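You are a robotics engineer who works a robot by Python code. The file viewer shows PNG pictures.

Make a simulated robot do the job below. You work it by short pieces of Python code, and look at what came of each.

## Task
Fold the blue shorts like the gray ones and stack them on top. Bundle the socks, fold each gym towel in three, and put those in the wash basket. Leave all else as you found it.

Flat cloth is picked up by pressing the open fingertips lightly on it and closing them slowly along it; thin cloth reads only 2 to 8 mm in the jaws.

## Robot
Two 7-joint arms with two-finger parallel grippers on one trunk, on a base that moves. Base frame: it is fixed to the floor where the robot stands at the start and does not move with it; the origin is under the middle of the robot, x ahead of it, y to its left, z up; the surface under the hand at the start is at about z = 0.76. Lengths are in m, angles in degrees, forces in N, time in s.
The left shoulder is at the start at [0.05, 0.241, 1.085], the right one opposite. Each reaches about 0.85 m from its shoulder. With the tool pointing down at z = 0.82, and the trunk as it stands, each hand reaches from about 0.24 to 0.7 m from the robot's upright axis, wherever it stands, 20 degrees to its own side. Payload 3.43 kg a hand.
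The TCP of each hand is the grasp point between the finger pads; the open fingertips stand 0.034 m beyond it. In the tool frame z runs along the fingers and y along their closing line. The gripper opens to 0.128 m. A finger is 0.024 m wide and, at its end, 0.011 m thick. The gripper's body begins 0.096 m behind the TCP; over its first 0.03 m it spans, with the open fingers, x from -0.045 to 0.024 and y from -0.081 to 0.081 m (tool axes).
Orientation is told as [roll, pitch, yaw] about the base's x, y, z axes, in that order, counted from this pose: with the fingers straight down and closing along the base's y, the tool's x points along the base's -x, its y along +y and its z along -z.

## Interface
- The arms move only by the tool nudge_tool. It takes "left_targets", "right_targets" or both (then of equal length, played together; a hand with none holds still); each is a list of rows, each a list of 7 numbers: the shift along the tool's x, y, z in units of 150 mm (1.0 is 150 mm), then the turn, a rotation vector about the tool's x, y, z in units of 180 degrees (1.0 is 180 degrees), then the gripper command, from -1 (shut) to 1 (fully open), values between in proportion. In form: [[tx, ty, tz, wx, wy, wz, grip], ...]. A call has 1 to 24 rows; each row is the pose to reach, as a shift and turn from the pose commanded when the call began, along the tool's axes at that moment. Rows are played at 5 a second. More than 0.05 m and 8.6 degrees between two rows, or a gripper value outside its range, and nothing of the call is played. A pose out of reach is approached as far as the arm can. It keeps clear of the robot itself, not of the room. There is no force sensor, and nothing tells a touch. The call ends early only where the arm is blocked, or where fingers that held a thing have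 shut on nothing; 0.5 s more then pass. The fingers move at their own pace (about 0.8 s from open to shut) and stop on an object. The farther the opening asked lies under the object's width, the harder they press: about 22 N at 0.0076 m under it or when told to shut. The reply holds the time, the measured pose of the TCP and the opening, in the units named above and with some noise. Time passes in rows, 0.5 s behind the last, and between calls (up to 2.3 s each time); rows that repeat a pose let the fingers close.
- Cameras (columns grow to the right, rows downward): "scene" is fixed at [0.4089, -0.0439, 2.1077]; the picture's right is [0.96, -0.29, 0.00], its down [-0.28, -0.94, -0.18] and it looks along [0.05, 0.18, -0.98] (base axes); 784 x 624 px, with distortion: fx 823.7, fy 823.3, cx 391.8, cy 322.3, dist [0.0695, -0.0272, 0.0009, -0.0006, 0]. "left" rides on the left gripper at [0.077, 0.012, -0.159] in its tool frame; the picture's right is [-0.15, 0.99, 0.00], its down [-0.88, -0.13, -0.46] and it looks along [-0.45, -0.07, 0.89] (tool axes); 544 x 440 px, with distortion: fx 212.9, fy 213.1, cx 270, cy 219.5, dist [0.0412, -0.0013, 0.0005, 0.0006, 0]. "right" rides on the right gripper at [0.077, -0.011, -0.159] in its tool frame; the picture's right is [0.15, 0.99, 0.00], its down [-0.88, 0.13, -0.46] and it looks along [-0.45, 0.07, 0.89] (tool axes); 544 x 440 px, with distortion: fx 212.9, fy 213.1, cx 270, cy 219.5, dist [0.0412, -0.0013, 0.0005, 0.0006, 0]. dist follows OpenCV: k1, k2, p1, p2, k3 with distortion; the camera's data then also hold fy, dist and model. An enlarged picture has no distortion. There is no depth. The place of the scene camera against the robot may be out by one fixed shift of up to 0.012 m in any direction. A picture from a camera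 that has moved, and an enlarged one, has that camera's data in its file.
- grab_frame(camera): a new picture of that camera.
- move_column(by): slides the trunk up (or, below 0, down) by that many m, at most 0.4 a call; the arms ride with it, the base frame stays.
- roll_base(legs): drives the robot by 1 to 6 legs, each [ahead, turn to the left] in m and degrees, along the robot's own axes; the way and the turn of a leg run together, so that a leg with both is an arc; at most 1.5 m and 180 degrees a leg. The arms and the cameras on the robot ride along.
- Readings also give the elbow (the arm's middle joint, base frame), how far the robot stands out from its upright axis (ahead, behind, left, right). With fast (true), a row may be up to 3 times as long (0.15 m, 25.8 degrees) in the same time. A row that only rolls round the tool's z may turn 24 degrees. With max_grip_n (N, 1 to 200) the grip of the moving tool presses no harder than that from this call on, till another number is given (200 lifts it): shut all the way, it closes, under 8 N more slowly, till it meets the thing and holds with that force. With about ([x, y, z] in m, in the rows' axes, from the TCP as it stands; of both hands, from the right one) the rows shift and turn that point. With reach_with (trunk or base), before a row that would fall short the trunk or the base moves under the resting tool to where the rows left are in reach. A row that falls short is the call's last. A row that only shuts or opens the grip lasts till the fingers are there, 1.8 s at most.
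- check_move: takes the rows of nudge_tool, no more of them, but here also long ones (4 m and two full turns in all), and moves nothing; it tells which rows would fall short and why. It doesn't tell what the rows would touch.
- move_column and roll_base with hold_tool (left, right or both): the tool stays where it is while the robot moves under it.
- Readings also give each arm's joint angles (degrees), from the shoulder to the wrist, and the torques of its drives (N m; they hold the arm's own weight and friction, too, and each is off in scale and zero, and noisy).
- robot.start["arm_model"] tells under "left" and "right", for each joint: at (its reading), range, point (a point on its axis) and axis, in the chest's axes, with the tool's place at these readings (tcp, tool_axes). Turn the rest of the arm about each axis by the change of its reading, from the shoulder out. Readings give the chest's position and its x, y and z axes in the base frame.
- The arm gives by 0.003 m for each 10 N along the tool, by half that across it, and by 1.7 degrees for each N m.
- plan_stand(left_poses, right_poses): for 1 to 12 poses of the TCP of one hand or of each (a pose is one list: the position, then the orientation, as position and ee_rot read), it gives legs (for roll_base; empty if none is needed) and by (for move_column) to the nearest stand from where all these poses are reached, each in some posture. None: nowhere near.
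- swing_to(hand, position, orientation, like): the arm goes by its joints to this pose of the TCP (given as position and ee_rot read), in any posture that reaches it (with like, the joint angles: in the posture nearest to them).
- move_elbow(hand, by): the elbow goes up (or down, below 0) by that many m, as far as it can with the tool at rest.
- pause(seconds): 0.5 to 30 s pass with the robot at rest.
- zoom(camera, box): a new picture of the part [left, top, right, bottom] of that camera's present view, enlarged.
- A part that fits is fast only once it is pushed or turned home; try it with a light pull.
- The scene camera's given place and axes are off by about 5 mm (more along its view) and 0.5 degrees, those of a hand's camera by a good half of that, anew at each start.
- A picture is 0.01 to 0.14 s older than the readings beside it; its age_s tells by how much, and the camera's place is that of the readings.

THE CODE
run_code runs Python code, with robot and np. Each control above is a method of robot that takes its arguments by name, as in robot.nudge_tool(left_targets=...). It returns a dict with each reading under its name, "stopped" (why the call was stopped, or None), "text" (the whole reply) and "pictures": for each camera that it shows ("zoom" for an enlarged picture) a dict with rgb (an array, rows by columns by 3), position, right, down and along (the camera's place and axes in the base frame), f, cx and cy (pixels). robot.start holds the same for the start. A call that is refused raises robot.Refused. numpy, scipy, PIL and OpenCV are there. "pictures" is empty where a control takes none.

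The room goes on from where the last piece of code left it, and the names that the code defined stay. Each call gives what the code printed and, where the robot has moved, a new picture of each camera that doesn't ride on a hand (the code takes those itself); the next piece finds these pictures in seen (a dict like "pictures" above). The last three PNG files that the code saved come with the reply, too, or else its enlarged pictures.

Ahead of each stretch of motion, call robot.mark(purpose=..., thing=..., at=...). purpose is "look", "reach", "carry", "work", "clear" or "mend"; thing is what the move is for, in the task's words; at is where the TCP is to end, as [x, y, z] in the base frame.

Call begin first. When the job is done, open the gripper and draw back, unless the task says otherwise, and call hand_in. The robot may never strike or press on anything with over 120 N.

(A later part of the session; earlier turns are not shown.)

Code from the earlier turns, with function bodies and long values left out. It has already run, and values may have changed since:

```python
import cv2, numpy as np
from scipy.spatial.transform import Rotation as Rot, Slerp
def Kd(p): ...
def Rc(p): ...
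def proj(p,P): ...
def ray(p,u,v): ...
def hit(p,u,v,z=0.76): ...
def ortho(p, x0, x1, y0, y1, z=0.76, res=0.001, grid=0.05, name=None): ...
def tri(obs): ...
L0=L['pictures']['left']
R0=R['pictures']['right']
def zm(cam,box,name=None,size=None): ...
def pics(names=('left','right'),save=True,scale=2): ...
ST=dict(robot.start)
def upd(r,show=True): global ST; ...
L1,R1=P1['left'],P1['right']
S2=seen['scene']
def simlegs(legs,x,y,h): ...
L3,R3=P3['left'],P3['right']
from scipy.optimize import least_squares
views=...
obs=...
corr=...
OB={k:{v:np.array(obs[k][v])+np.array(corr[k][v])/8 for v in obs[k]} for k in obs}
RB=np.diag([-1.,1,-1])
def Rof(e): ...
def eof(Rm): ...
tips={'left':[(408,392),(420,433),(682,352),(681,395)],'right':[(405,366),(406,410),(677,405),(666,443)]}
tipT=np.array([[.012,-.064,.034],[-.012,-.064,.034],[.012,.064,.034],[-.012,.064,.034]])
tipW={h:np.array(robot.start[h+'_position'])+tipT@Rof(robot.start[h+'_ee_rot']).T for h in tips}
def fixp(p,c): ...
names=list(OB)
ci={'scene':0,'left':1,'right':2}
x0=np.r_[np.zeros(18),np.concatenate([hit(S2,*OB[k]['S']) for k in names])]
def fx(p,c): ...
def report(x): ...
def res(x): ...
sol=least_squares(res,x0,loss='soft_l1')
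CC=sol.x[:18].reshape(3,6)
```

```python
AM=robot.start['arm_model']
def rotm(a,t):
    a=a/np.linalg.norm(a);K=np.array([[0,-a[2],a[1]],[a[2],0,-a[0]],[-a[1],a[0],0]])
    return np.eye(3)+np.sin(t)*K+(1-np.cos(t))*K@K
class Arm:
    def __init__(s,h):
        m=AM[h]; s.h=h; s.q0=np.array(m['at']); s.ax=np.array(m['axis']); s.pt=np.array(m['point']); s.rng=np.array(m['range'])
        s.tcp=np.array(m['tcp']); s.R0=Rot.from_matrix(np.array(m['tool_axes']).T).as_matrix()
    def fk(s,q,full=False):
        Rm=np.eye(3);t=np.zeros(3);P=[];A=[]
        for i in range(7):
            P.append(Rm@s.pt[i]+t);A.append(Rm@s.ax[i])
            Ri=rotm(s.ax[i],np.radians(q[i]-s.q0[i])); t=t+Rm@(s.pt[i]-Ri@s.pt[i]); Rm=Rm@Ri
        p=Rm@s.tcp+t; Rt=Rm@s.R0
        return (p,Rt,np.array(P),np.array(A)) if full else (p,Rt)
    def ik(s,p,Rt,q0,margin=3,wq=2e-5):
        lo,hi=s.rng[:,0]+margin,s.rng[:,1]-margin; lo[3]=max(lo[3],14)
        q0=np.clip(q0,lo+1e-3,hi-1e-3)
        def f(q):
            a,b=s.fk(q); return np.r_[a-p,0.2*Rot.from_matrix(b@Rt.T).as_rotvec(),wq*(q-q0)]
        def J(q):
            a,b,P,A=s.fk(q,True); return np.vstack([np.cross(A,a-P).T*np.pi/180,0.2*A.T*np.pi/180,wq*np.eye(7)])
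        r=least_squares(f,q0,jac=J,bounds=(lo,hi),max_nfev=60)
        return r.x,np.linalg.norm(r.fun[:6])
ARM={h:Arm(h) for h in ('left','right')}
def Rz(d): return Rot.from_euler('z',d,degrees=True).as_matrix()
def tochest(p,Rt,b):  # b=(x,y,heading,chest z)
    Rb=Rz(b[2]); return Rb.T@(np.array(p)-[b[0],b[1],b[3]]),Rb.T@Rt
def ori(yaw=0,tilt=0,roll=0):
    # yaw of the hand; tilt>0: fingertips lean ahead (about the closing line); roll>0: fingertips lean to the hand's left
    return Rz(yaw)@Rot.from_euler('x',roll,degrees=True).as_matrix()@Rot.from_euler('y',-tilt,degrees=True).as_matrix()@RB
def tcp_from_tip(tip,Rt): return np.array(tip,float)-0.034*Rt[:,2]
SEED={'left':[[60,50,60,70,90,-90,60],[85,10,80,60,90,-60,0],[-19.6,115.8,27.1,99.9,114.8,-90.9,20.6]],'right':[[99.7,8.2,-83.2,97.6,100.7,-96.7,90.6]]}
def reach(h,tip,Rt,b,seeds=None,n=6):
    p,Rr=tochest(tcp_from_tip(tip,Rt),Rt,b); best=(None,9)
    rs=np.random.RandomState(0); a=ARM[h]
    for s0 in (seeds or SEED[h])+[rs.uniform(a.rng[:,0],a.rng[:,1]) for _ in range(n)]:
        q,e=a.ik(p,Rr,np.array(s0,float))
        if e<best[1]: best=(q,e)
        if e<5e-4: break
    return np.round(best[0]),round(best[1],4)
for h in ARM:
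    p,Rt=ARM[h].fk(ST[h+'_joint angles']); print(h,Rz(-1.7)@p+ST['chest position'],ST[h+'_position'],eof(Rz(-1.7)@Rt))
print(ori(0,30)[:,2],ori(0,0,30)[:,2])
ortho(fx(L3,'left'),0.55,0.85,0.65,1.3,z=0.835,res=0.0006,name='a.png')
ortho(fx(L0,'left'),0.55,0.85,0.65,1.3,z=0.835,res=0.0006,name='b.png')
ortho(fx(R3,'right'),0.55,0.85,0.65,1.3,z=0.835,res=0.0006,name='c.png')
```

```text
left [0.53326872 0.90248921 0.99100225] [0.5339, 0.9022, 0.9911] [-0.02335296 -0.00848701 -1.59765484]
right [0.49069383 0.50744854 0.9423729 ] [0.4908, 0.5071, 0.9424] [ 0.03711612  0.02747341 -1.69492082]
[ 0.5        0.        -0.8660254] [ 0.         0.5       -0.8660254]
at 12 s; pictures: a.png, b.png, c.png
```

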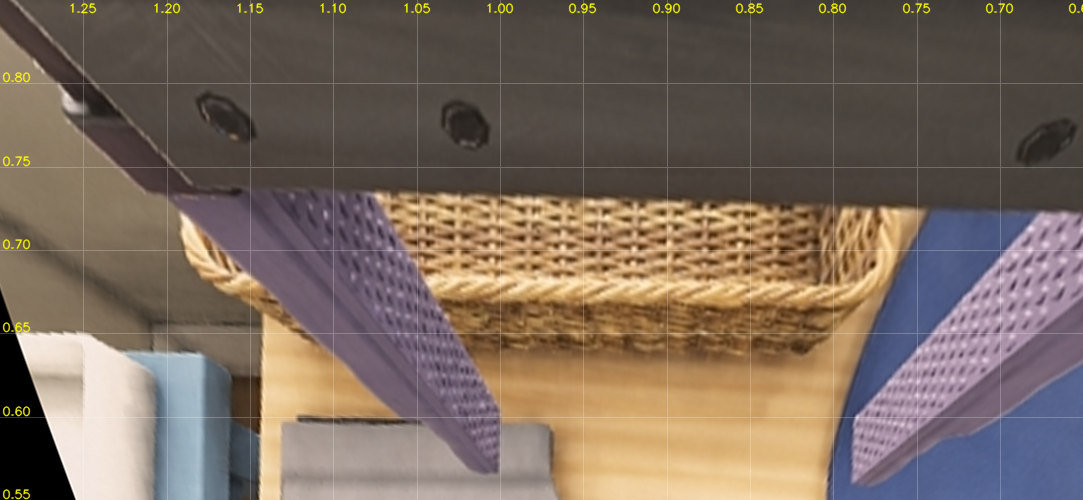

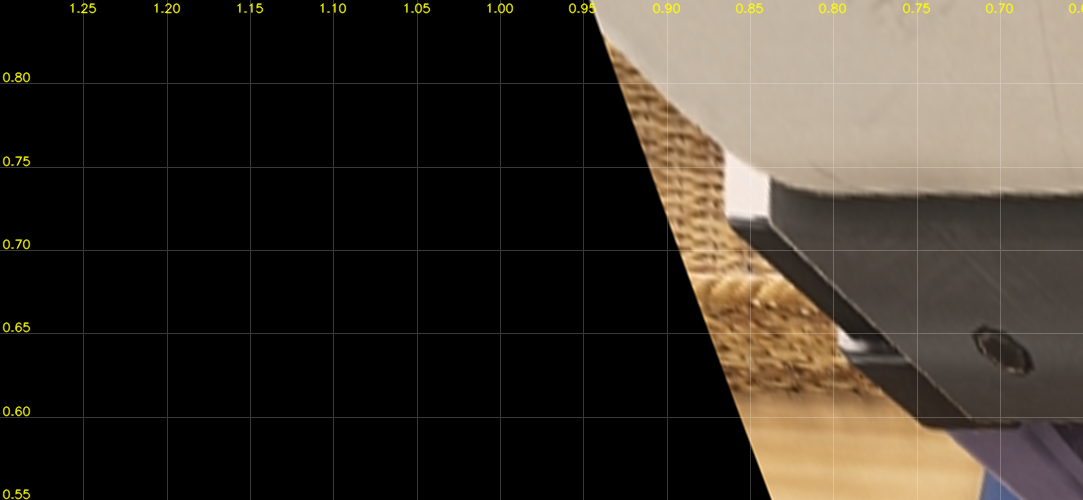

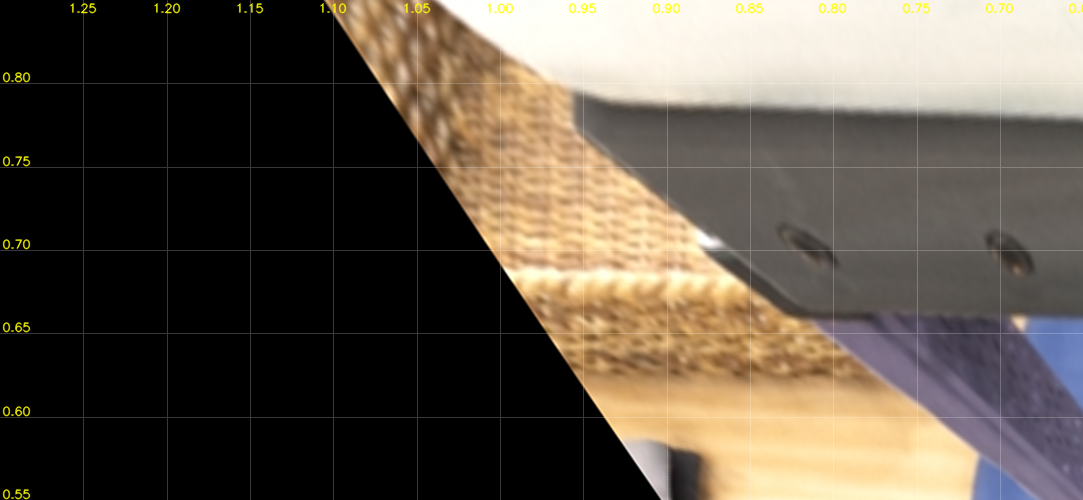

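```python
zt=0.76
for bx in (0.119,0.15):
  for hd in (-2,10,20,28):
    b=(bx,0.486,hd,1.085)
    out=[]
    for yaw in (0,15,30):
        for tilt in (20,30,40,48):
            q,e=reach('right',(0.825,0.665,zt),ori(yaw,tilt),b,n=1)
            if e<1e-3: out.append((yaw,tilt,int(q[3]))); break
    print('far pick',bx,hd,out)
  for hd in (-2,-12,-20,-28):
    b=(bx,0.486,hd,1.085)
    out=[]
    for yaw in (0,-15,-30):
        for tilt in (20,30,40,48):
            q,e=reach('right',(0.818,0.313,zt),ori(yaw,tilt),b,n=1)
            if e<1e-3: out.append((yaw,tilt,int(q[3]))); break
    o2=[]
    for roll in (20,10,0,-10,-20,-30,-40):
        q,e=reach('left',(0.39,0.205,zt),ori(0,0,roll),b,n=1)
        if e<1e-3: o2=(roll,q.tolist());break
    print('end',bx,hd,out,'near',o2)
```

```text
far pick 0.119 -2 []
far pick 0.119 10 [(0, 48, 31), (15, 40, 39), (30, 30, 15)]
far pick 0.119 20 [(0, 30, 34), (15, 30, 46), (30, 20, 21)]
far pick 0.119 28 [(0, 20, 37), (15, 20, 45), (30, 20, 48)]
end 0.119 -2 [(0, 20, 48), (-15, 20, 44), (-30, 20, 35)] near (-20, [65.0, -20.0, -84.0, 83.0, 60.0, -81.0, 101.0])
end 0.119 -12 [(0, 30, 46), (-15, 30, 40), (-30, 30, 21)] near (-10, [60.0, -20.0, -75.0, 80.0, 54.0, -98.0, 102.0])
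end 0.119 -20 [(0, 30, 14), (-15, 40, 37)] near (0, [62.0, -20.0, -72.0, 73.0, 56.0, -106.0, 104.0])
end 0.119 -28 [(0, 48, 39)] near (10, [66.0, -19.0, -72.0, 66.0, 61.0, -112.0, 107.0])
far pick 0.15 -2 [(30, 48, 45)]
far pick 0.15 10 [(0, 40, 37), (15, 30, 35), (30, 30, 41)]
far pick 0.15 20 [(0, 20, 28), (15, 20, 39), (30, 20, 43)]
far pick 0.15 28 [(0, 20, 51), (15, 20, 57), (30, 20, 60)]
end 0.15 -2 [(0, 20, 62), (-15, 20, 59), (-30, 20, 53)] near (-30, [34.0, -18.0, -70.0, 97.0, 32.0, -92.0, 88.0])
end 0.15 -12 [(0, 20, 41), (-15, 20, 36), (-30, 20, 23)] near (-10, [67.0, -20.0, -84.0, 83.0, 63.0, -91.0, 111.0])
end 0.15 -20 [(0, 30, 44), (-15, 30, 38), (-30, 40, 40)] near (0, [70.0, -20.0, -82.0, 76.0, 68.0, -99.0, 113.0])
end 0.15 -28 [(0, 40, 45), (-15, 40, 37)] near (10, [68.0, -20.0, -78.0, 68.0, 67.0, -109.0, 113.0])
at 12 s; pictures: none, as the robot has not moved
```

```python
def segd(a,b,c,d):
    s=np.linspace(0,1,15)[:,None];P=a+s*(b-a);v=d-c
    t=np.clip((P-c)@v/max(v@v,1e-9),0,1)[:,None]
    return np.linalg.norm(P-(c+t*v),axis=1).min()
def caps(h,q):
    p,Rt,P,A=ARM[h].fk(q,True);x,y,z=Rt.T
    cam=p+0.077*x-0.159*z
    return [('up',P[1],P[3],.05),('fore',P[3],P[5],.045),('hand',P[5],p-.12*z,.045),('bar',p-.115*z-.06*y-.01*x,p-.115*z+.06*y-.01*x,.035),('cam',cam,cam-.02*z,.028),('fing',p-.09*z,p+.02*z,.03)]
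def armdist(ql,qr):
    return min((round(segd(a[1],a[2],b[1],b[2])-a[3]-b[3],3),a[0],b[0]) for a in caps('left',ql) for b in caps('right',qr))
def chestd(h,q):
    o=[]
    for n,a,b,r in caps(h,q)[1:]:
        P=a+np.linspace(0,1,12)[:,None]*(b-a)
        d=np.maximum(np.abs(P-[0.02,0,0.05])-[0.12,0.165,0.35],0)
        o.append((round(np.linalg.norm(d,axis=1).min()-r,3),n))
    return min(o)
def trial(steps,ql,qr):
    for b,(tl,Rl),(tr,Rr) in steps:
        p,R_=tochest(tcp_from_tip(tl,Rl),Rl,b); ql,el=ARM['left'].ik(p,R_,ql)
        p,R_=tochest(tcp_from_tip(tr,Rr),Rr,b); qr,er=ARM['right'].ik(p,R_,qr)
        print('hd',b[2],'L',np.round(tl,2),np.round(ql).astype(int),round(el,3),'R',np.round(tr,2),np.round(qr).astype(int),round(er,3),armdist(ql,qr),chestd('left',ql),chestd('right',qr),'span',round(np.linalg.norm(np.array(tl)-tr),3))
    return ql,qr
B=lambda hd:(0.119,0.486,hd,1.085)
steps=[(B(17),((0.398,0.778,.76),ori(0)),((0.828,0.655,.767),ori(10,35))),
(B(17),((0.398,0.70,.85),ori(0)),((0.826,0.595,.84),ori(8,35))),
(B(17),((0.398,0.60,.91),ori(0,0,-10)),((0.824,0.51,.885),ori(4,35))),
(B(17),((0.398,0.51,.91),ori(0,0,-20)),((0.822,0.43,.87),ori(0,35,10))),
(B(0),((0.398,0.51,.91),ori(0,0,-20)),((0.822,0.43,.87),ori(0,35,10))),
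(B(-15),((0.398,0.51,.91),ori(0,0,-20)),((0.822,0.43,.87),ori(0,40,0))),
(B(-15),((0.398,0.44,.86),ori(0,0,-20)),((0.820,0.345,.785),ori(0,35,10))),
(B(-15),((0.395,0.33,.88),ori(0,0,-10)),((0.6,0.05,.9),ori(0,10,0))),
(B(-15),((0.39,0.235,.78),ori(0,0,0)),((0.6,0.0,.9),ori(0,10,0))),
(B(-15),((0.39,0.19,.78),ori(0,0,-8)),((0.6,0.0,.9),ori(0,10,0)))]
trial(steps,np.array([80,60,-80,115,90,-90,20.]),np.array([90,0,-83,50,90,-60,20.]))
```

```text
hd 17 L [0.4  0.78 0.76] [ 75  53 -84 127  79 -90  56] 0.0 R [0.83 0.66 0.77] [  84    1 -100   48   60  -60   66] 0.0 (np.float64(0.193), 'bar', 'cam') (np.float64(0.121), 'cam') (np.float64(0.182), 'fore') span 0.447
hd 17 L [0.4  0.7  0.85] [ 86  39 -78 128  93 -99  72] 0.0 R [0.83 0.6  0.84] [ 92  15 -98  67  62 -68  69] 0.0 (np.float64(0.184), 'bar', 'cam') (np.float64(0.088), 'cam') (np.float64(0.209), 'fore') span 0.441
hd 17 L [0.4  0.6  0.91] [ 90  26 -72 123 102 -95  82] 0.0 R [0.82 0.51 0.88] [ 97  29 -97  81  64 -74  70] 0.0 (np.float64(0.184), 'bar', 'cam') (np.float64(0.068), 'cam') (np.float64(0.235), 'fore') span 0.436
hd 17 L [0.4  0.51 0.91] [ 87  17 -72 121  98 -86  87] 0.0 R [0.82 0.43 0.87] [ 94  47 -95  94  63 -65  74] 0.0 (np.float64(0.196), 'bar', 'cam') (np.float64(0.051), 'cam') (np.float64(0.26), 'fore') span 0.433
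hd 0 L [0.4  0.51 0.91] [ 87  35 -68 135  98 -86 101] 0.0 R [0.82 0.43 0.87] [ 92  18 -93  71  68 -61  63] 0.0 (np.float64(0.19), 'bar', 'fore') (np.float64(0.034), 'cam') (np.float64(0.216), 'fore') span 0.433
hd -15 L [0.4  0.51 0.91] [ 90  50 -67 141 105 -87 108] 0.019 R [0.82 0.43 0.87] [ 92 -11 -96  47  65 -59  52] 0.0 (np.float64(0.11), 'bar', 'fore') (np.float64(0.025), 'cam') (np.float64(0.165), 'fore') span 0.433
hd -15 L [0.4  0.44 0.86] [ 84  36 -77 141  84 -82 119] 0.0 R [0.82 0.34 0.78] [ 82   3 -93  50  72 -49  42] 0.0 (np.float64(0.155), 'bar', 'fore') (np.float64(0.02), 'cam') (np.float64(0.184), 'fore') span 0.439
hd -15 L [0.4  0.33 0.88] [ 92   6 -80 112  90 -90 121] 0.0 R [0.6  0.05 0.9 ] [ 99  47 -89  80  92 -89  18] 0.0 (np.float64(0.169), 'cam', 'up') (np.float64(0.055), 'cam') (np.float64(0.272), 'fore') span 0.348
hd -15 L [0.39 0.24 0.78] [ 85 -18 -92  78  85 -89 111] 0.0 R [0.6 0.  0.9] [ 99  49 -89  73  92 -89   9] 0.0 (np.float64(0.128), 'cam', 'up') (np.float64(0.088), 'cam') (np.float64(0.277), 'fore') span 0.337
hd -15 L [0.39 0.19 0.78] [ 84 -19 -91  76  81 -82 110] 0.0 R [0.6 0.  0.9] [ 99  49 -89  73  92 -89   9] 0.0 (np.float64(0.123), 'cam', 'up') (np.float64(0.096), 'cam') (np.float64(0.277), 'fore') span 0.308
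at 12 s; pictures: none, as the robot has not moved
```

```python
from scipy.interpolate import PchipInterpolator
CMD={}
def sync(hands=('left','right')):
    for h in hands:
        w=CMD[h][2] if h in CMD else ST[h+'_grip_width']
        CMD[h]=[np.array(ST[h+'_position'],float),Rof(ST[h+'_ee_rot']),w]
sync()
def tip(h,meas=False):
    if meas: return np.array(ST[h+'_position'])+0.034*Rof(ST[h+'_ee_rot'])[:,2]
    return CMD[h][0]+0.034*CMD[h][1][:,2]
def curve(h,keys):
    T=[tip(h)];Rs=[CMD[h][1]];W=[CMD[h][2]]
    for k in keys:
        k=list(k)+[None]*(3-len(k))
        T.append(T[-1] if k[0] is None else np.array(k[0],float));Rs.append(Rs[-1] if k[1] is None else k[1]);W.append(W[-1] if k[2] is None else k[2])
    return np.array(T),Rs,np.array(W)
def plan(left=None,right=None,v=0.035,wd=7.0,n=None,hold=0,ease=True,wv=0.03):
    K={h:curve(h,k) for h,k in (('left',left),('right',right)) if k}
    m=len(next(iter(K.values()))[0]); assert all(len(c[0])==m for c in K.values())
    seg=np.full(m-1,1e-3)
    for T,Rs,W in K.values():
        seg=np.maximum(seg,np.linalg.norm(np.diff(T,axis=0),axis=1)/v)
        seg=np.maximum(seg,[np.degrees(Rot.from_matrix(Rs[i+1]@Rs[i].T).magnitude())/wd for i in range(m-1)])
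        seg=np.maximum(seg,np.abs(np.diff(W))/wv)
    s=np.r_[0,np.cumsum(seg)]
    N=n or int(np.ceil(s[-1]+(1.5 if ease else 0)))
    while True:
        if ease and N>=4:
            sp=np.ones(N); sp[0]=sp[-1]=.4; sp[1]=sp[-2]=.85
        else: sp=np.ones(N)
        u=np.minimum(np.cumsum(sp)/sp.sum()*s[-1],s[-1]); out={}; ok=True
        for h,(T,Rs,W) in K.items():
            Tt=PchipInterpolator(s,T)(u); Rt=Slerp(s,Rot.from_matrix(np.array(Rs)))(u).as_matrix(); Wt=np.interp(u,s,W)
            P=Tt-0.034*Rt[:,:,2]
            PP=np.vstack([CMD[h][0],P]);RR=Rot.from_matrix(np.concatenate([[CMD[h][1]],Rt]))
            if np.linalg.norm(np.diff(PP,axis=0),axis=1).max()>0.049 or np.degrees((RR[1:]*RR[:-1].inv()).magnitude()).max()>8.4: ok=False
            out[h]=list(zip(P,Rt,Wt)); out[h]+=[out[h][-1]]*hold
        if ok: return out
        N+=1
def rows(h,seq):
    p0,R0,_=CMD[h]
    return [[float(x) for x in np.r_[R0.T@(p-p0)/0.15,Rot.from_matrix(R0.T@Rt).as_rotvec()/np.pi,np.clip(w/0.064-1,-1,1)]] for p,Rt,w in seq]
def chk(pl):
    N=len(next(iter(pl.values()))); idx=np.unique(np.linspace(0,N-1,min(N,24)).round().astype(int))
    r=robot.check_move(**{h+'_targets':rows(h,[s[i] for i in idx]) for h,s in pl.items()}); print(N,'rows:',r['text']); return r
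LOG=[]
def play(pl,show=True,**kw):
    N=len(next(iter(pl.values()))); k=int(np.ceil(N/24)); cuts=np.linspace(0,N,k+1).round().astype(int)
    for a,b in zip(cuts[:-1],cuts[1:]):
        r=robot.nudge_tool(**{h+'_targets':rows(h,s[a:b]) for h,s in pl.items()},**kw)
        upd(r,False); LOG.append({k:v for k,v in r.items() if k!='pictures'})
        for h,s in pl.items(): CMD[h]=list(s[b-1])
        if r['stopped']:
            print('STOPPED:',r['stopped']); print(r['text']); sync(list(pl)); break
    if show: status(list(pl))
    return r
def status(hs=('left','right')):
    for h in hs:
        print(h,'tip',tip(h,True).round(4),'err mm',((tip(h,True)-tip(h))*1000).round(1),'rot',ST[h+'_ee_rot'],'w',ST[h+'_grip_width'],'q',np.round(ST[h+'_joint angles']).astype(int).tolist(),'tq',ST[h+'_joint torques'])
    print('t',ST['clock'],'chest',ST['chest position'],'hd',round(heading(),1))
def heading(): a=ST['chest axes'][0]; return np.degrees(np.arctan2(a[1],a[0]))
def go(left=None,right=None,check=True,kw={},**k):
    pl=plan(left,right,**k)
    if check:
        r=robot.check_move(**{h+'_targets':rows(h,[s[i] for i in np.unique(np.linspace(0,len(s)-1,min(len(s),24)).round().astype(int))]) for h,s in pl.items()})
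        if 'short' in r['text'] and not OKTXT(r['text']): print('NOT PLAYED:',r['text']); raise RuntimeError('out of reach')
    return play(pl,**kw)
def drive(legs,**k):
    r=upd(robot.roll_base(legs=legs,**k),False); sync(); print('stopped',r['stopped']); status(); return r
def mark(p,t,at): robot.mark(purpose=p,thing=t,at=[float(x) for x in at])
mark('reach','blue shorts',[0.81,0.65,0.83])
drive([[0,18.5]])
pl=plan(right=[((0.70,0.63,0.88),ori(13,22),0.08),((0.822,0.655,0.80),ori(10,35),0.05)])
chk(pl)
```

```text
stopped None
left tip [0.3778 1.014  0.957 ] err mm [0. 0. 0.] rot [0.0, 0.0, 17.1] w 0.1279 q [-20, 116, 27, 100, 115, -91, 20] tq [7.68, 9.47, 5.11, -2.84, 0.09, 0.02, 0.04]
right tip [0.4643 0.6255 0.9084] err mm [0. 0. 0.] rot [0.0, 0.0, 17.0] w 0.1279 q [100, 8, -83, 98, 101, -97, 91] tq [13.14, 1.68, 7.05, -0.19, 0.04, 0.03, 0.05]
t 13.2 chest [0.1189, 0.4862, 1.085] hd 17.0
13 rows: every row is in reach
at 13 s; pictures: scene
```

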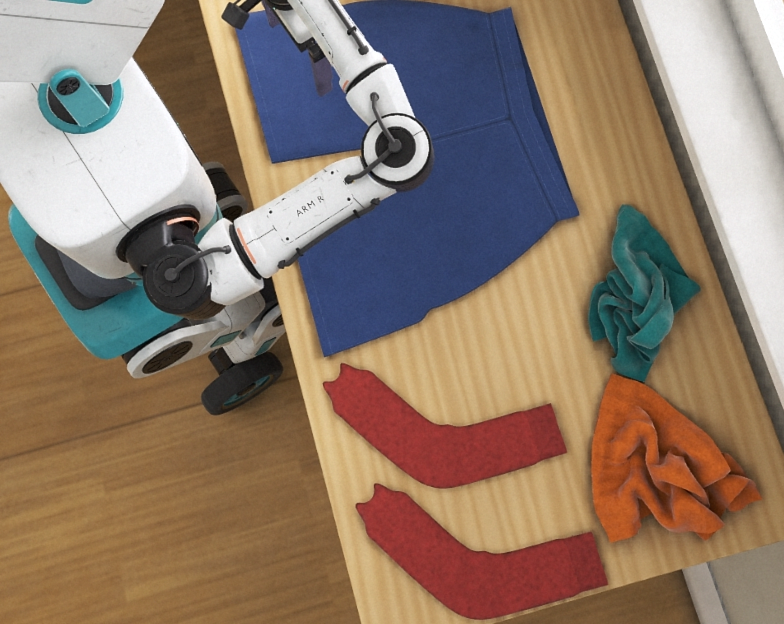

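```python
def OKTXT(t): return 'every row is in reach' in t
P4=pics(('left',),save=False); L4=P4['left']
ortho(fx(L4,'left'),0.28,0.70,0.7,1.3,z=0.79,res=0.0006,name='a.png')
mark('reach','blue shorts, waist corner',[0.803,0.652,0.828])
play(pl)
mark('reach','blue shorts, hem corner',[0.398,0.778,0.86])
r=upd(robot.swing_to(hand='left',position=[0.398,0.778,0.87],orientation=[0,0,0],like=[80,50,-80,127,85,-92,56]))
sync(['left']); status()
P5=pics()
```

```text
right tip [0.8213 0.6562 0.7998] err mm [-0.7  1.2 -0.2] rot [0.0, -35.0, 10.0] w 0.0499 q [87, 3, -98, 52, 60, -64, 66] tq [17.57, 0.9, 5.2, 0.17, -0.58, 0.23, 0.09]
t 16.3 chest [0.1186, 0.4865, 1.0849] hd 17.1
stopped: None | t 20.0 | base [0.1206, 0.4879, 17.2] | chest [0.1187, 0.4864, 1.0833]
  left [0.3972, 0.7779, 0.8697] [0.0, 0.0, 0.0] w 0.1279 q [82.3, 52.9, -76.6, 127.5, 90.7, -98.6, 57.0]
  right [0.8023, 0.6519, 0.828] [0.1, -35.0, 10.0] w 0.0499 q [87.7, 3.2, -99.7, 52.9, 61.9, -63.7, 66.8]
left tip [0.3972 0.7779 0.8357] err mm [0. 0. 0.] rot [0.0, 0.0, 0.0] w 0.1279 q [82, 53, -77, 128, 91, -99, 57] tq [9.93, 0.95, 4.79, -0.18, 0.03, 0.04, 0.0]
right tip [0.8215 0.6553 0.8001] err mm [-0.5  0.3  0.1] rot [0.1, -35.0, 10.0] w 0.0499 q [88, 3, -100, 53, 62, -64, 67] tq [17.78, 0.43, 5.93, -0.2, -0.41, 0.13, 0.12]
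t 20.0 chest [0.1187, 0.4864, 1.0833] hd 17.1
at 20 s; pictures: scene, a.png, left.png, right.png
```

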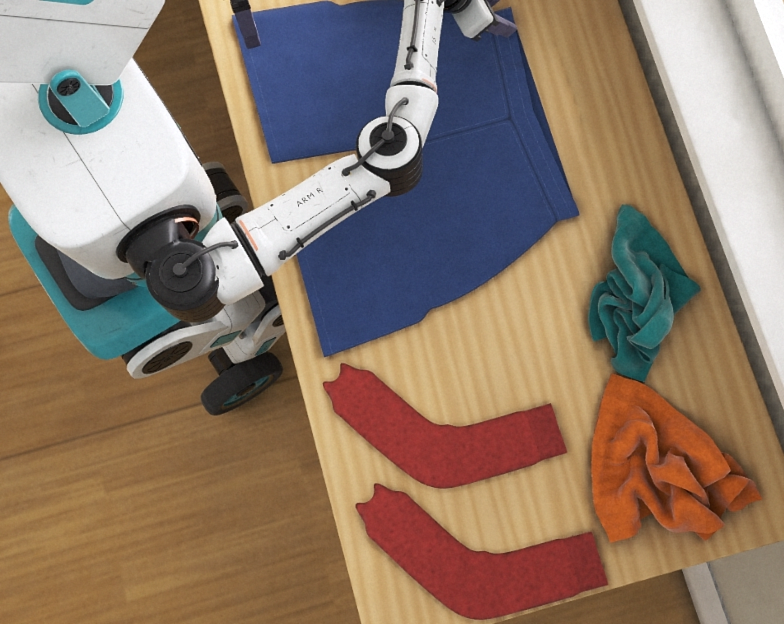

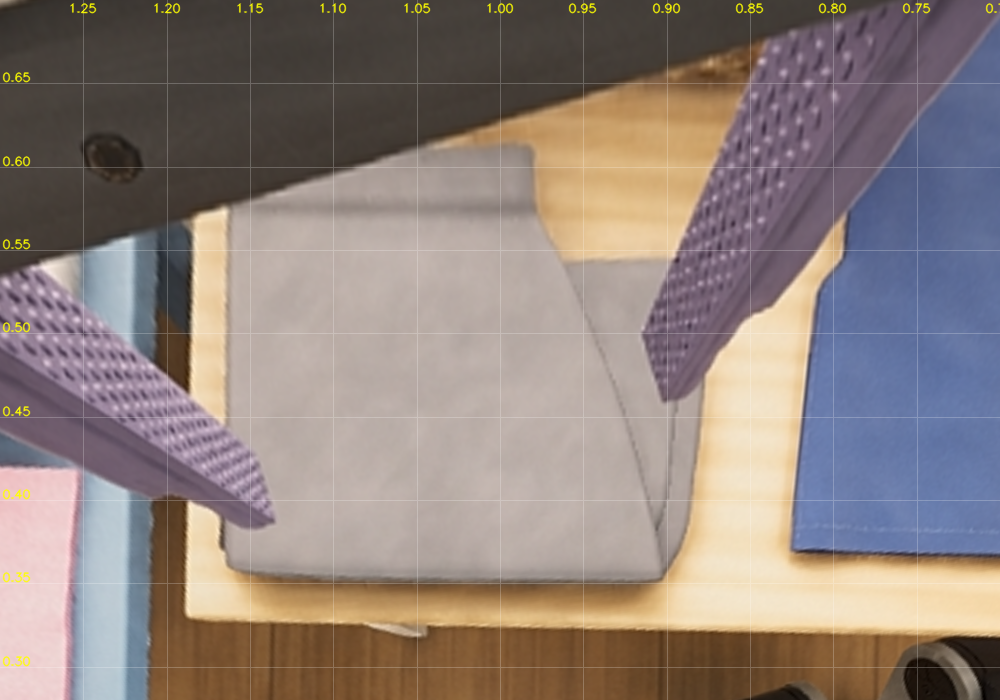

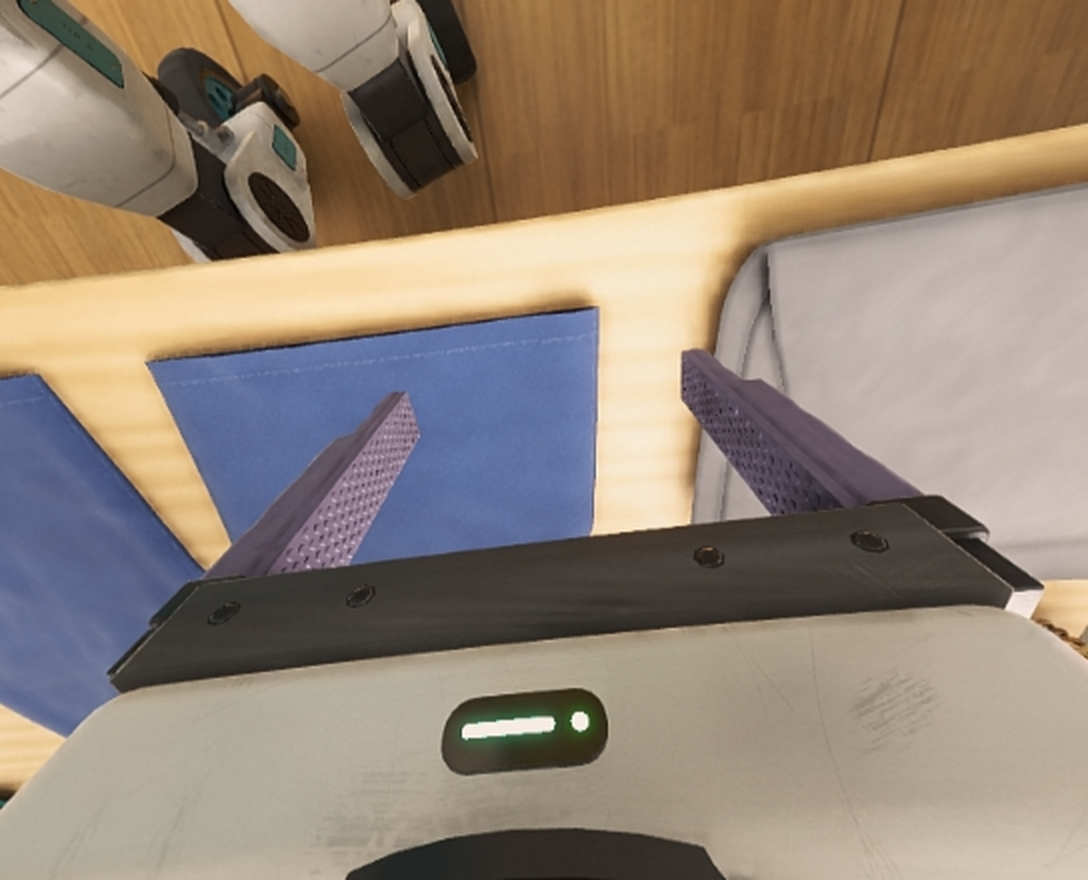

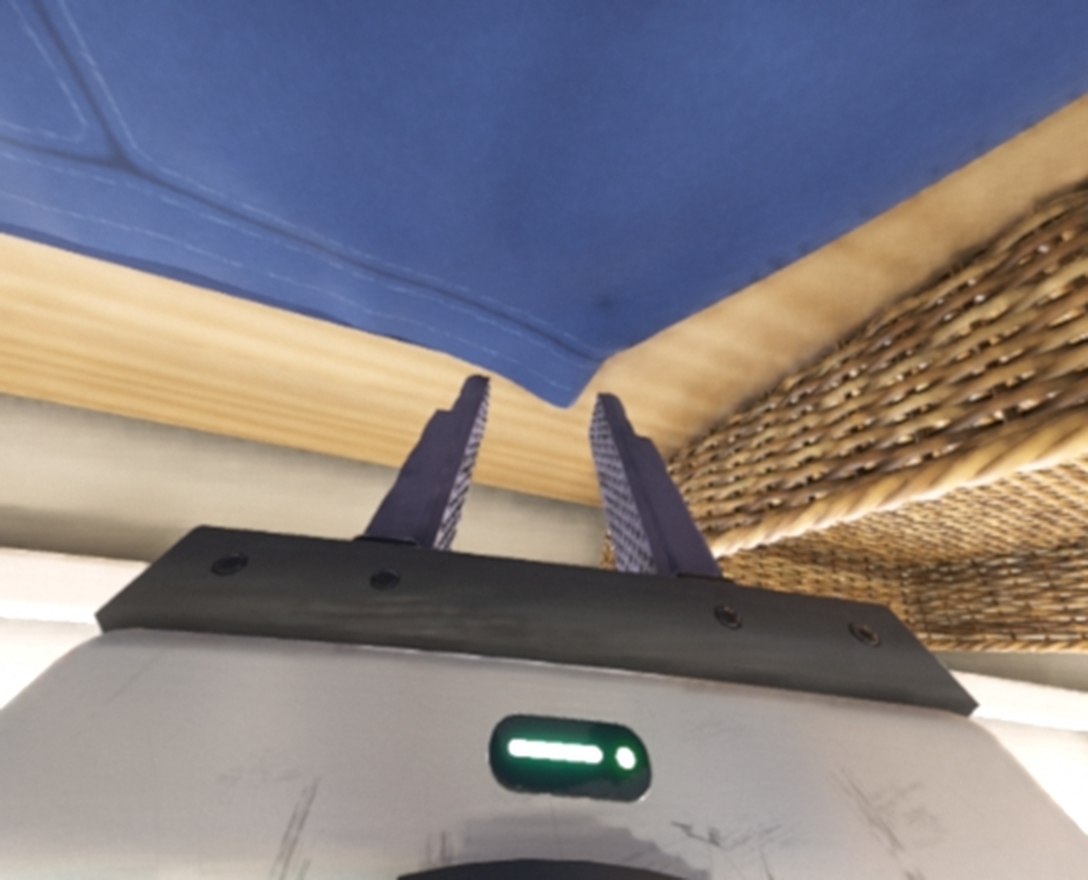

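```python
L5,R5=P5['left'],P5['right']
fL=lambda p:fx(p,'left'); fR=lambda p:fx(p,'right'); fS=lambda p:fx(p,'scene')
print('E',tri([(fL(L5),298.9,153.2),(fL(L0),*OB['E']['L0']),(fL(L3),*OB['E']['L3']),(fR(R3),*OB['E']['R3'])]))
print('D',tri([(fL(L5),72.8,180.3),(fL(L0),*OB['D']['L0']),(fL(L3),*OB['D']['L3']),(fR(R3),*OB['D']['R3'])]))
print('waist',tri([(fR(R5),283.5,203.5),(fS(S2),511.5,7.5)]))
print('waist2',tri([(fR(R5),302,179),(fS(S2),488,12.5)]))
# table front edge (top) seen from several places
for nm,p,pts in [('L5',fL(L5),[(100,136.5),(350,97.5)]),('L3',fL(L3),[(50,32),(200,4)]),('L0',fL(L0),[(100,123),(400,76)])]:
    print(nm,[[hit(p,u,v,z)[:2].round(3).tolist() for z in (.755,.76)] for u,v in pts])
zm('right',(220,140,360,240),'a.png',1.6)
zm('left',(200,100,400,260),'b.png',1.6)
```

```text
E (array([0.37392846, 0.81465278, 0.76465587]), [array([ 0.2, -0.8]), array([-0. ,  0.3]), array([-0.2,  0.1]), array([-0.3,  0.4])])
D (array([0.36788399, 0.5301239 , 0.76117852]), [array([-0.6, -0.1]), array([-0.2,  0.4]), array([ 0.4, -0.2]), array([ 0.2, -0. ])])
waist (array([0.84881889, 0.67794124, 0.77914434]), [array([0., 0.]), array([0. , 0.1])])
waist2 (array([0.80796542, 0.6830898 , 0.77354143]), [array([0.7, 0.6]), array([0.1, 0.6])])
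L5 [[[0.325, 0.585], [0.325, 0.589]], [[0.327, 0.875], [0.327, 0.874]]]
L3 [[[0.322, 0.631], [0.324, 0.635]], [[0.327, 0.843], [0.329, 0.844]]]
L0 [[[0.312, 0.156], [0.312, 0.16]], [[0.318, 0.637], [0.318, 0.635]]]
at 20 s; pictures: a.png, b.png
```

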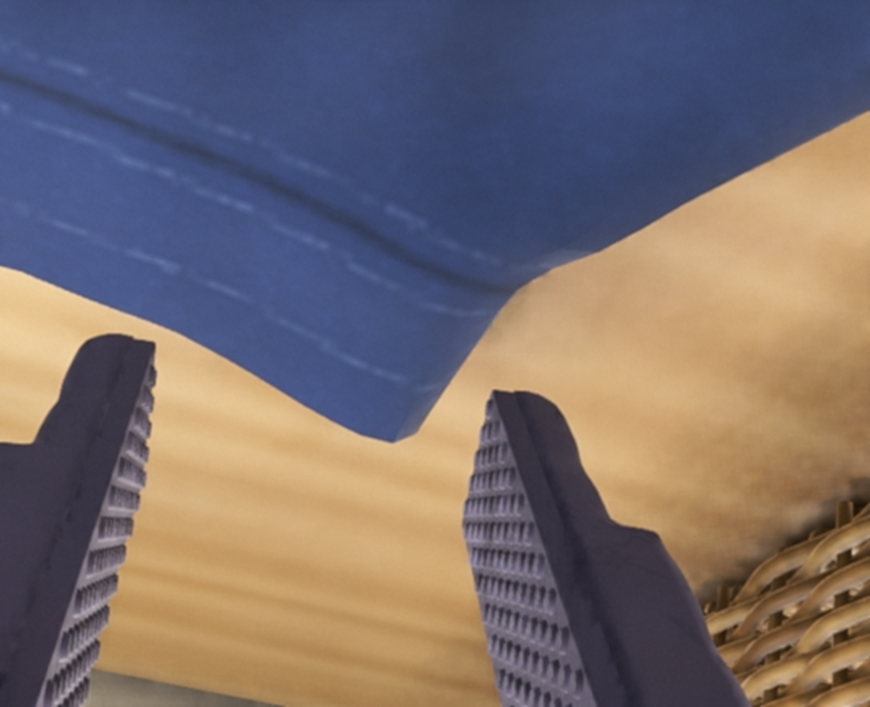

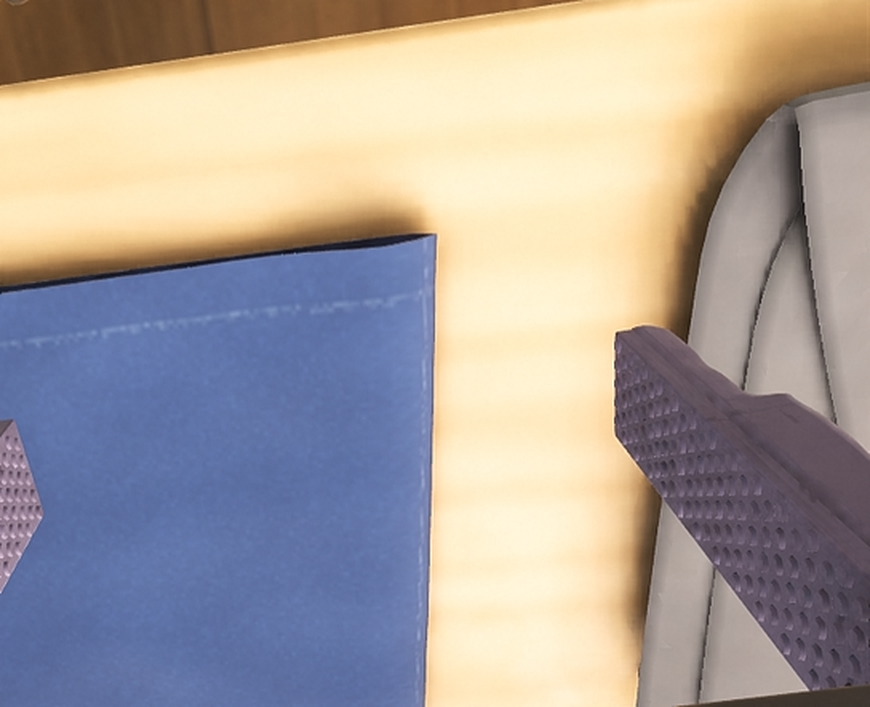

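```python
def force(h,tq0,tq1=None):
    tq1=ST[h+'_joint torques'] if tq1 is None else tq1
    p,Rt,P,A=ARM[h].fk(ST[h+'_joint angles'],True); t=p+0.034*Rt[:,2]
    J=np.cross(A,t-P); F=np.linalg.lstsq(J,-(np.array(tq1)-tq0),rcond=None)[0]
    return (Rz(heading())@F).round(1)
def gtq(h,q):  # gravity regressors
    p,Rt,P,A=ARM[h].fk(q,True)
    pts=[(P[3],3),(P[5],5),(p,7)]
    return np.array([[np.cross(A[j],c-P[j])[2] if j<n else 0 for j in range(7)] for c,n in pts]).T
mark('reach','blue shorts',[0.399,0.791,0.794])
go(left=[((0.399,0.790,0.785),ori(0),0.05),((0.399,0.791,0.760),ori(0),0.05)],
   right=[((0.830,0.665,0.790),ori(10,35),0.05),((0.832,0.667,0.767),ori(10,35),0.05)],v=0.015,hold=1)
P6=pics()
```

```text
left tip [0.3996 0.7911 0.7622] err mm [0.6 0.1 2.2] rot [-0.1, 0.0, 0.1] w 0.0499 q [73, 55, -82, 126, 79, -91, 53] tq [8.68, 1.79, 3.67, 0.87, 0.08, 0.38, -0.07]
right tip [0.8318 0.6675 0.7696] err mm [-0.2  0.5  2.6] rot [-0.1, -35.3, 10.1] w 0.0499 q [84, -2, -99, 42, 61, -60, 63] tq [15.55, -0.35, 4.28, 0.88, 0.04, 0.0, 0.19]
t 21.8 chest [0.1181, 0.4863, 1.0836] hd 17.1
at 22 s; pictures: scene, left.png, right.png
```

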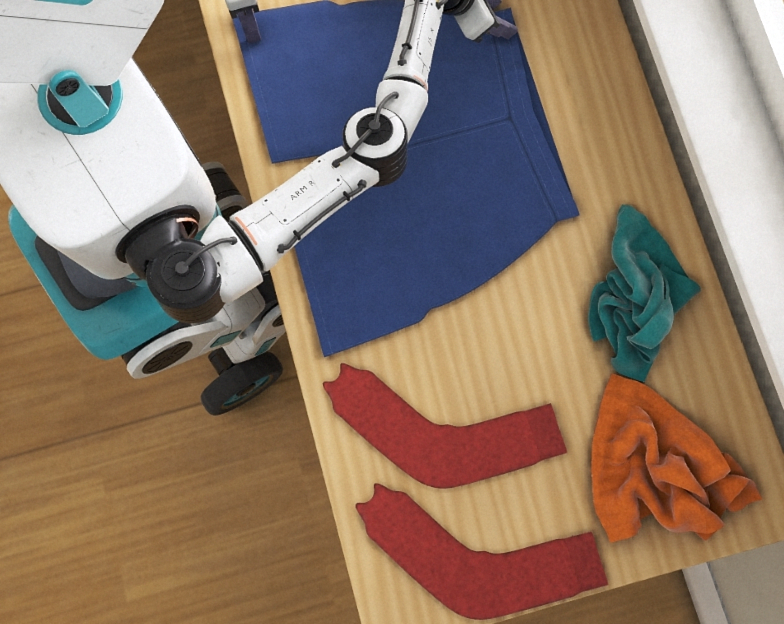

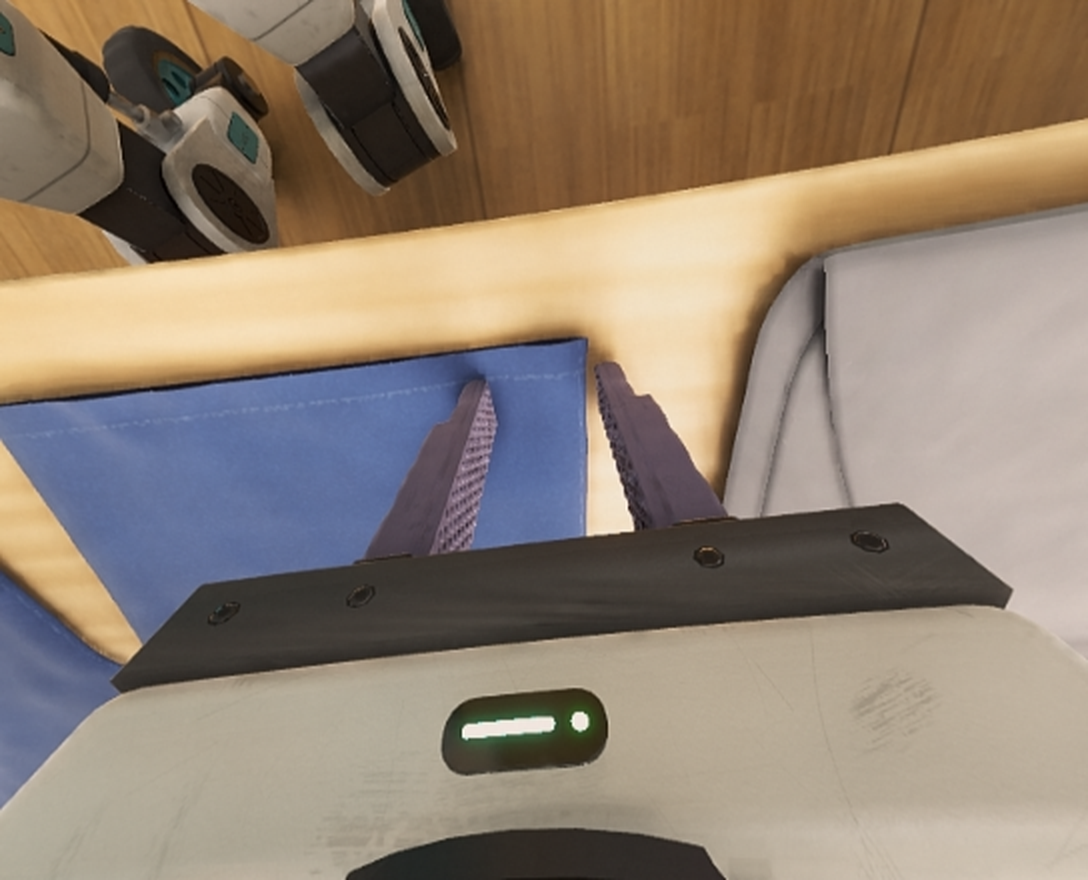

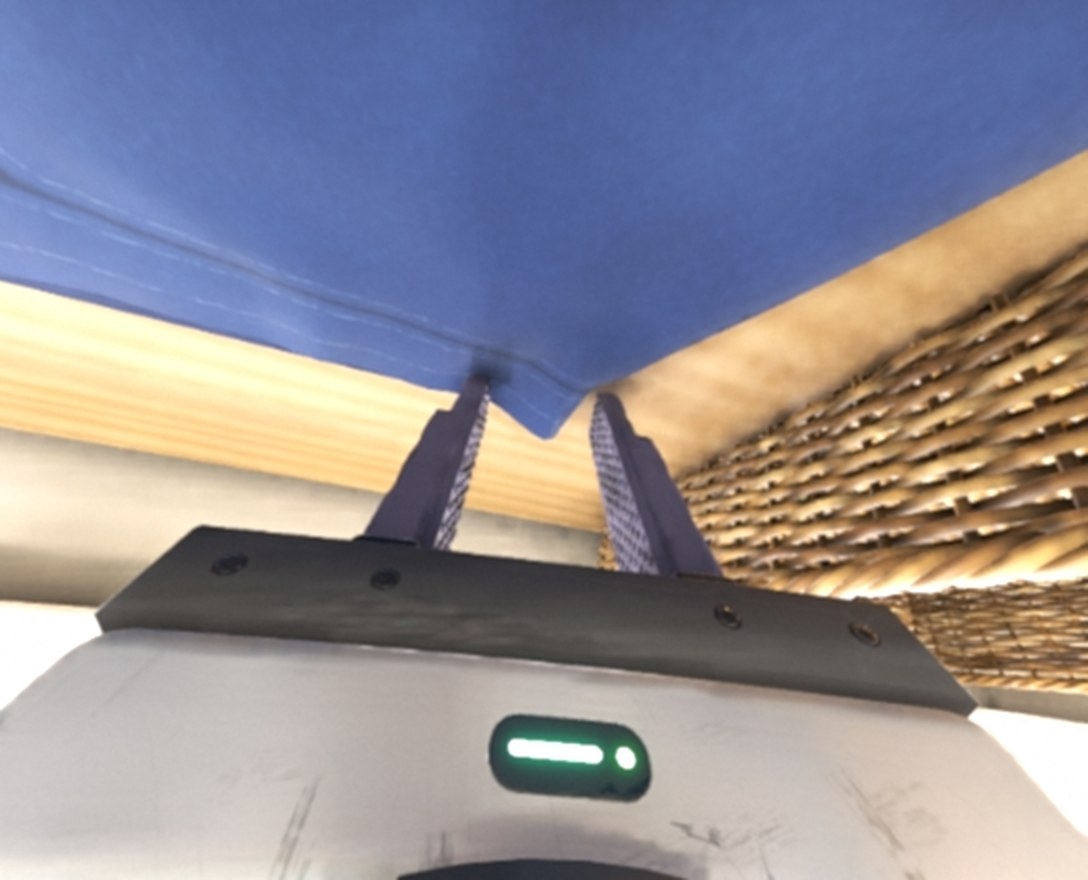

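```python
def pinch(shift,n=7,w0=None,dz=0.0,hold=3,wl=0.014,**kw):
    pl={}
    for h,d in shift.items():
        p,Rt,w=CMD[h]; d=np.array(d,float); seq=[]
        for i in range(1,n+1):
            wi=w+(wl-w)*i/n; f=(w-wi)/w
            seq.append((p+d*f+[0,0,dz*f],Rt,wi))
        seq+=[(p+d+[0,0,dz],Rt,0.0)]*hold
        pl[h]=seq
    return play(pl,**kw)
mark('work','blue shorts',[0.399,0.773,0.794])
pinch({'left':(0,-0.018,0),'right':Rz(10)@[0,-0.02,0]})
P7=pics(save=False)
zm('left',(190,120,370,270),'a.png',1.6); zm('right',(190,120,370,270),'b.png',1.6);
```

```text
left tip [0.4004 0.774  0.7626] err mm [1.4 1.  2.6] rot [-0.1, -0.4, 0.2] w 0.0046 q [73, 52, -82, 126, 78, -92, 56] tq [8.15, 0.64, 2.94, 1.34, 0.63, -0.01, 0.04]
right tip [0.8336 0.6502 0.7697] err mm [-1.9  2.9  2.7] rot [0.2, -35.4, 10.3] w 0.0085 q [84, 2, -99, 48, 60, -60, 65] tq [14.67, 1.62, 3.67, -1.21, -0.31, -0.49, 0.01]
t 23.9 chest [0.118, 0.4865, 1.0834] hd 17.1
at 24 s; pictures: scene, a.png, b.png
```

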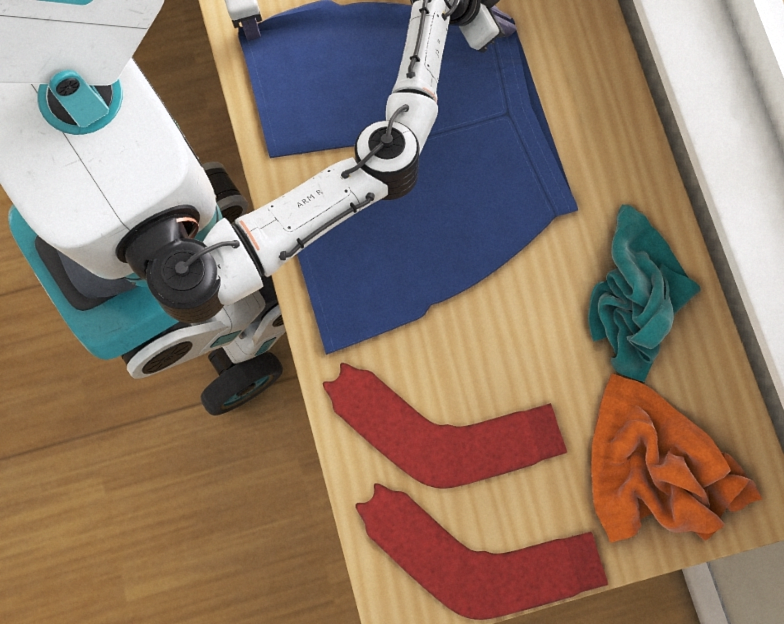

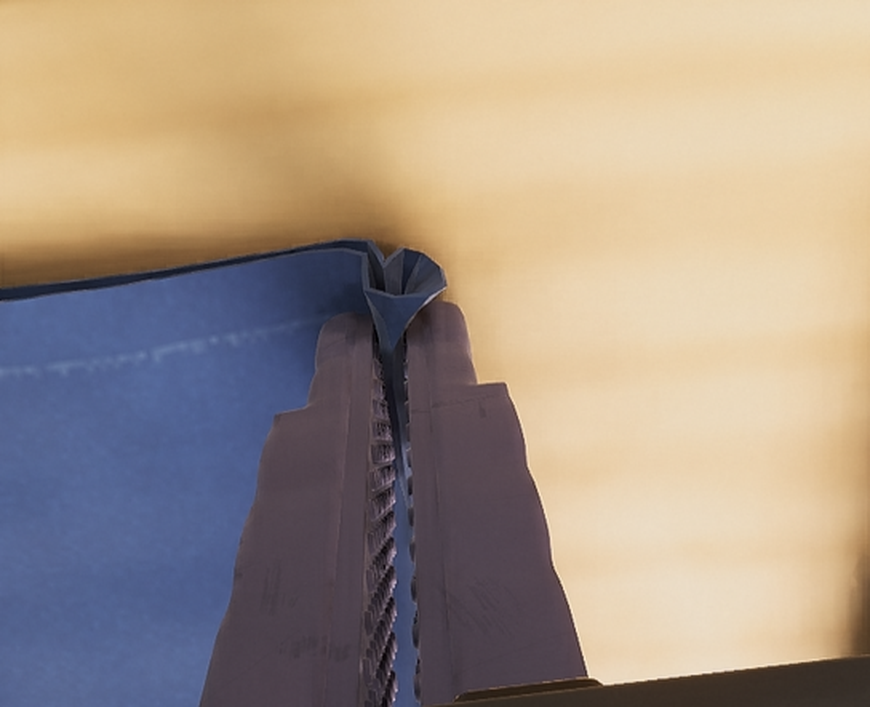

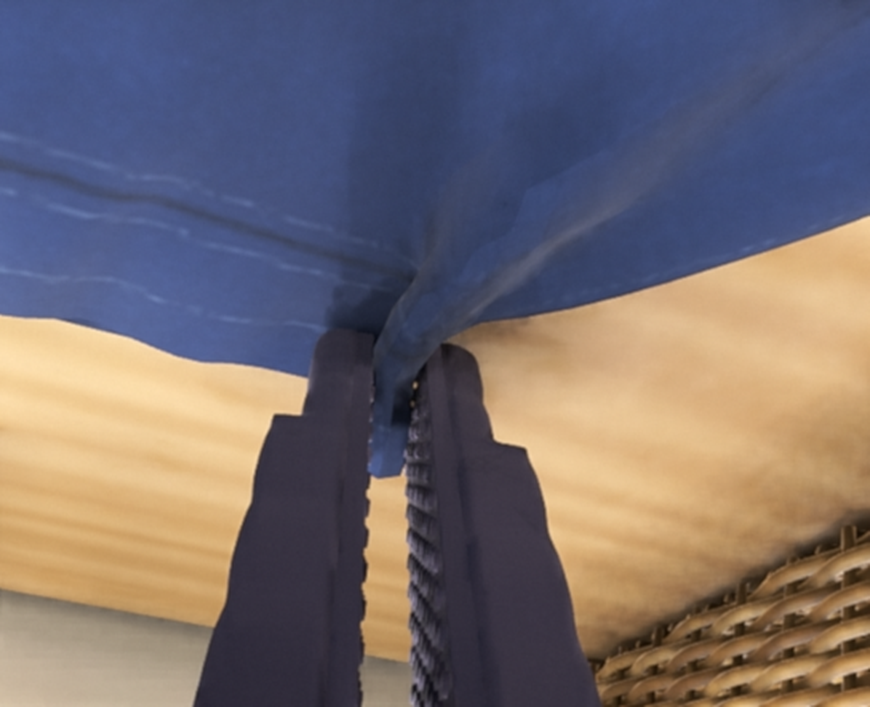

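```python
S7=seen['scene']; ortho(fS(S7),0.28,0.95,0.1,0.9,z=0.765,name='a.png')
mark('work','blue shorts',[0.399,0.53,0.97])
go(left=[((0.400,0.750,0.825),ori(0),0),((0.400,0.665,0.905),ori(0),0),((0.400,0.53,0.94),ori(0),0)],
   right=[((0.832,0.632,0.815),ori(9,35),0),((0.828,0.56,0.872),ori(5,37),0),((0.825,0.44,0.878),ori(0,40),0)],v=0.025)
P8=pics()
```

```text
left tip [0.4008 0.5303 0.9406] err mm [0.8 0.3 0.6] rot [0.0, -0.1, 0.1] w 0.0046 q [104, 5, -78, 109, 108, -98, 90] tq [10.97, 1.85, 5.5, -1.65, 0.04, 0.19, -0.06]
right tip [0.825  0.4407 0.8782] err mm [0.  0.7 0.2] rot [-0.3, -40.1, 0.3] w 0.0083 q [98, 40, -101, 93, 56, -72, 78] tq [15.04, -0.72, 6.93, 0.12, -0.72, -0.03, 0.15]
t 27.5 chest [0.1187, 0.4866, 1.0847] hd 17.1
at 28 s; pictures: scene, a.png, left.png, right.png
```

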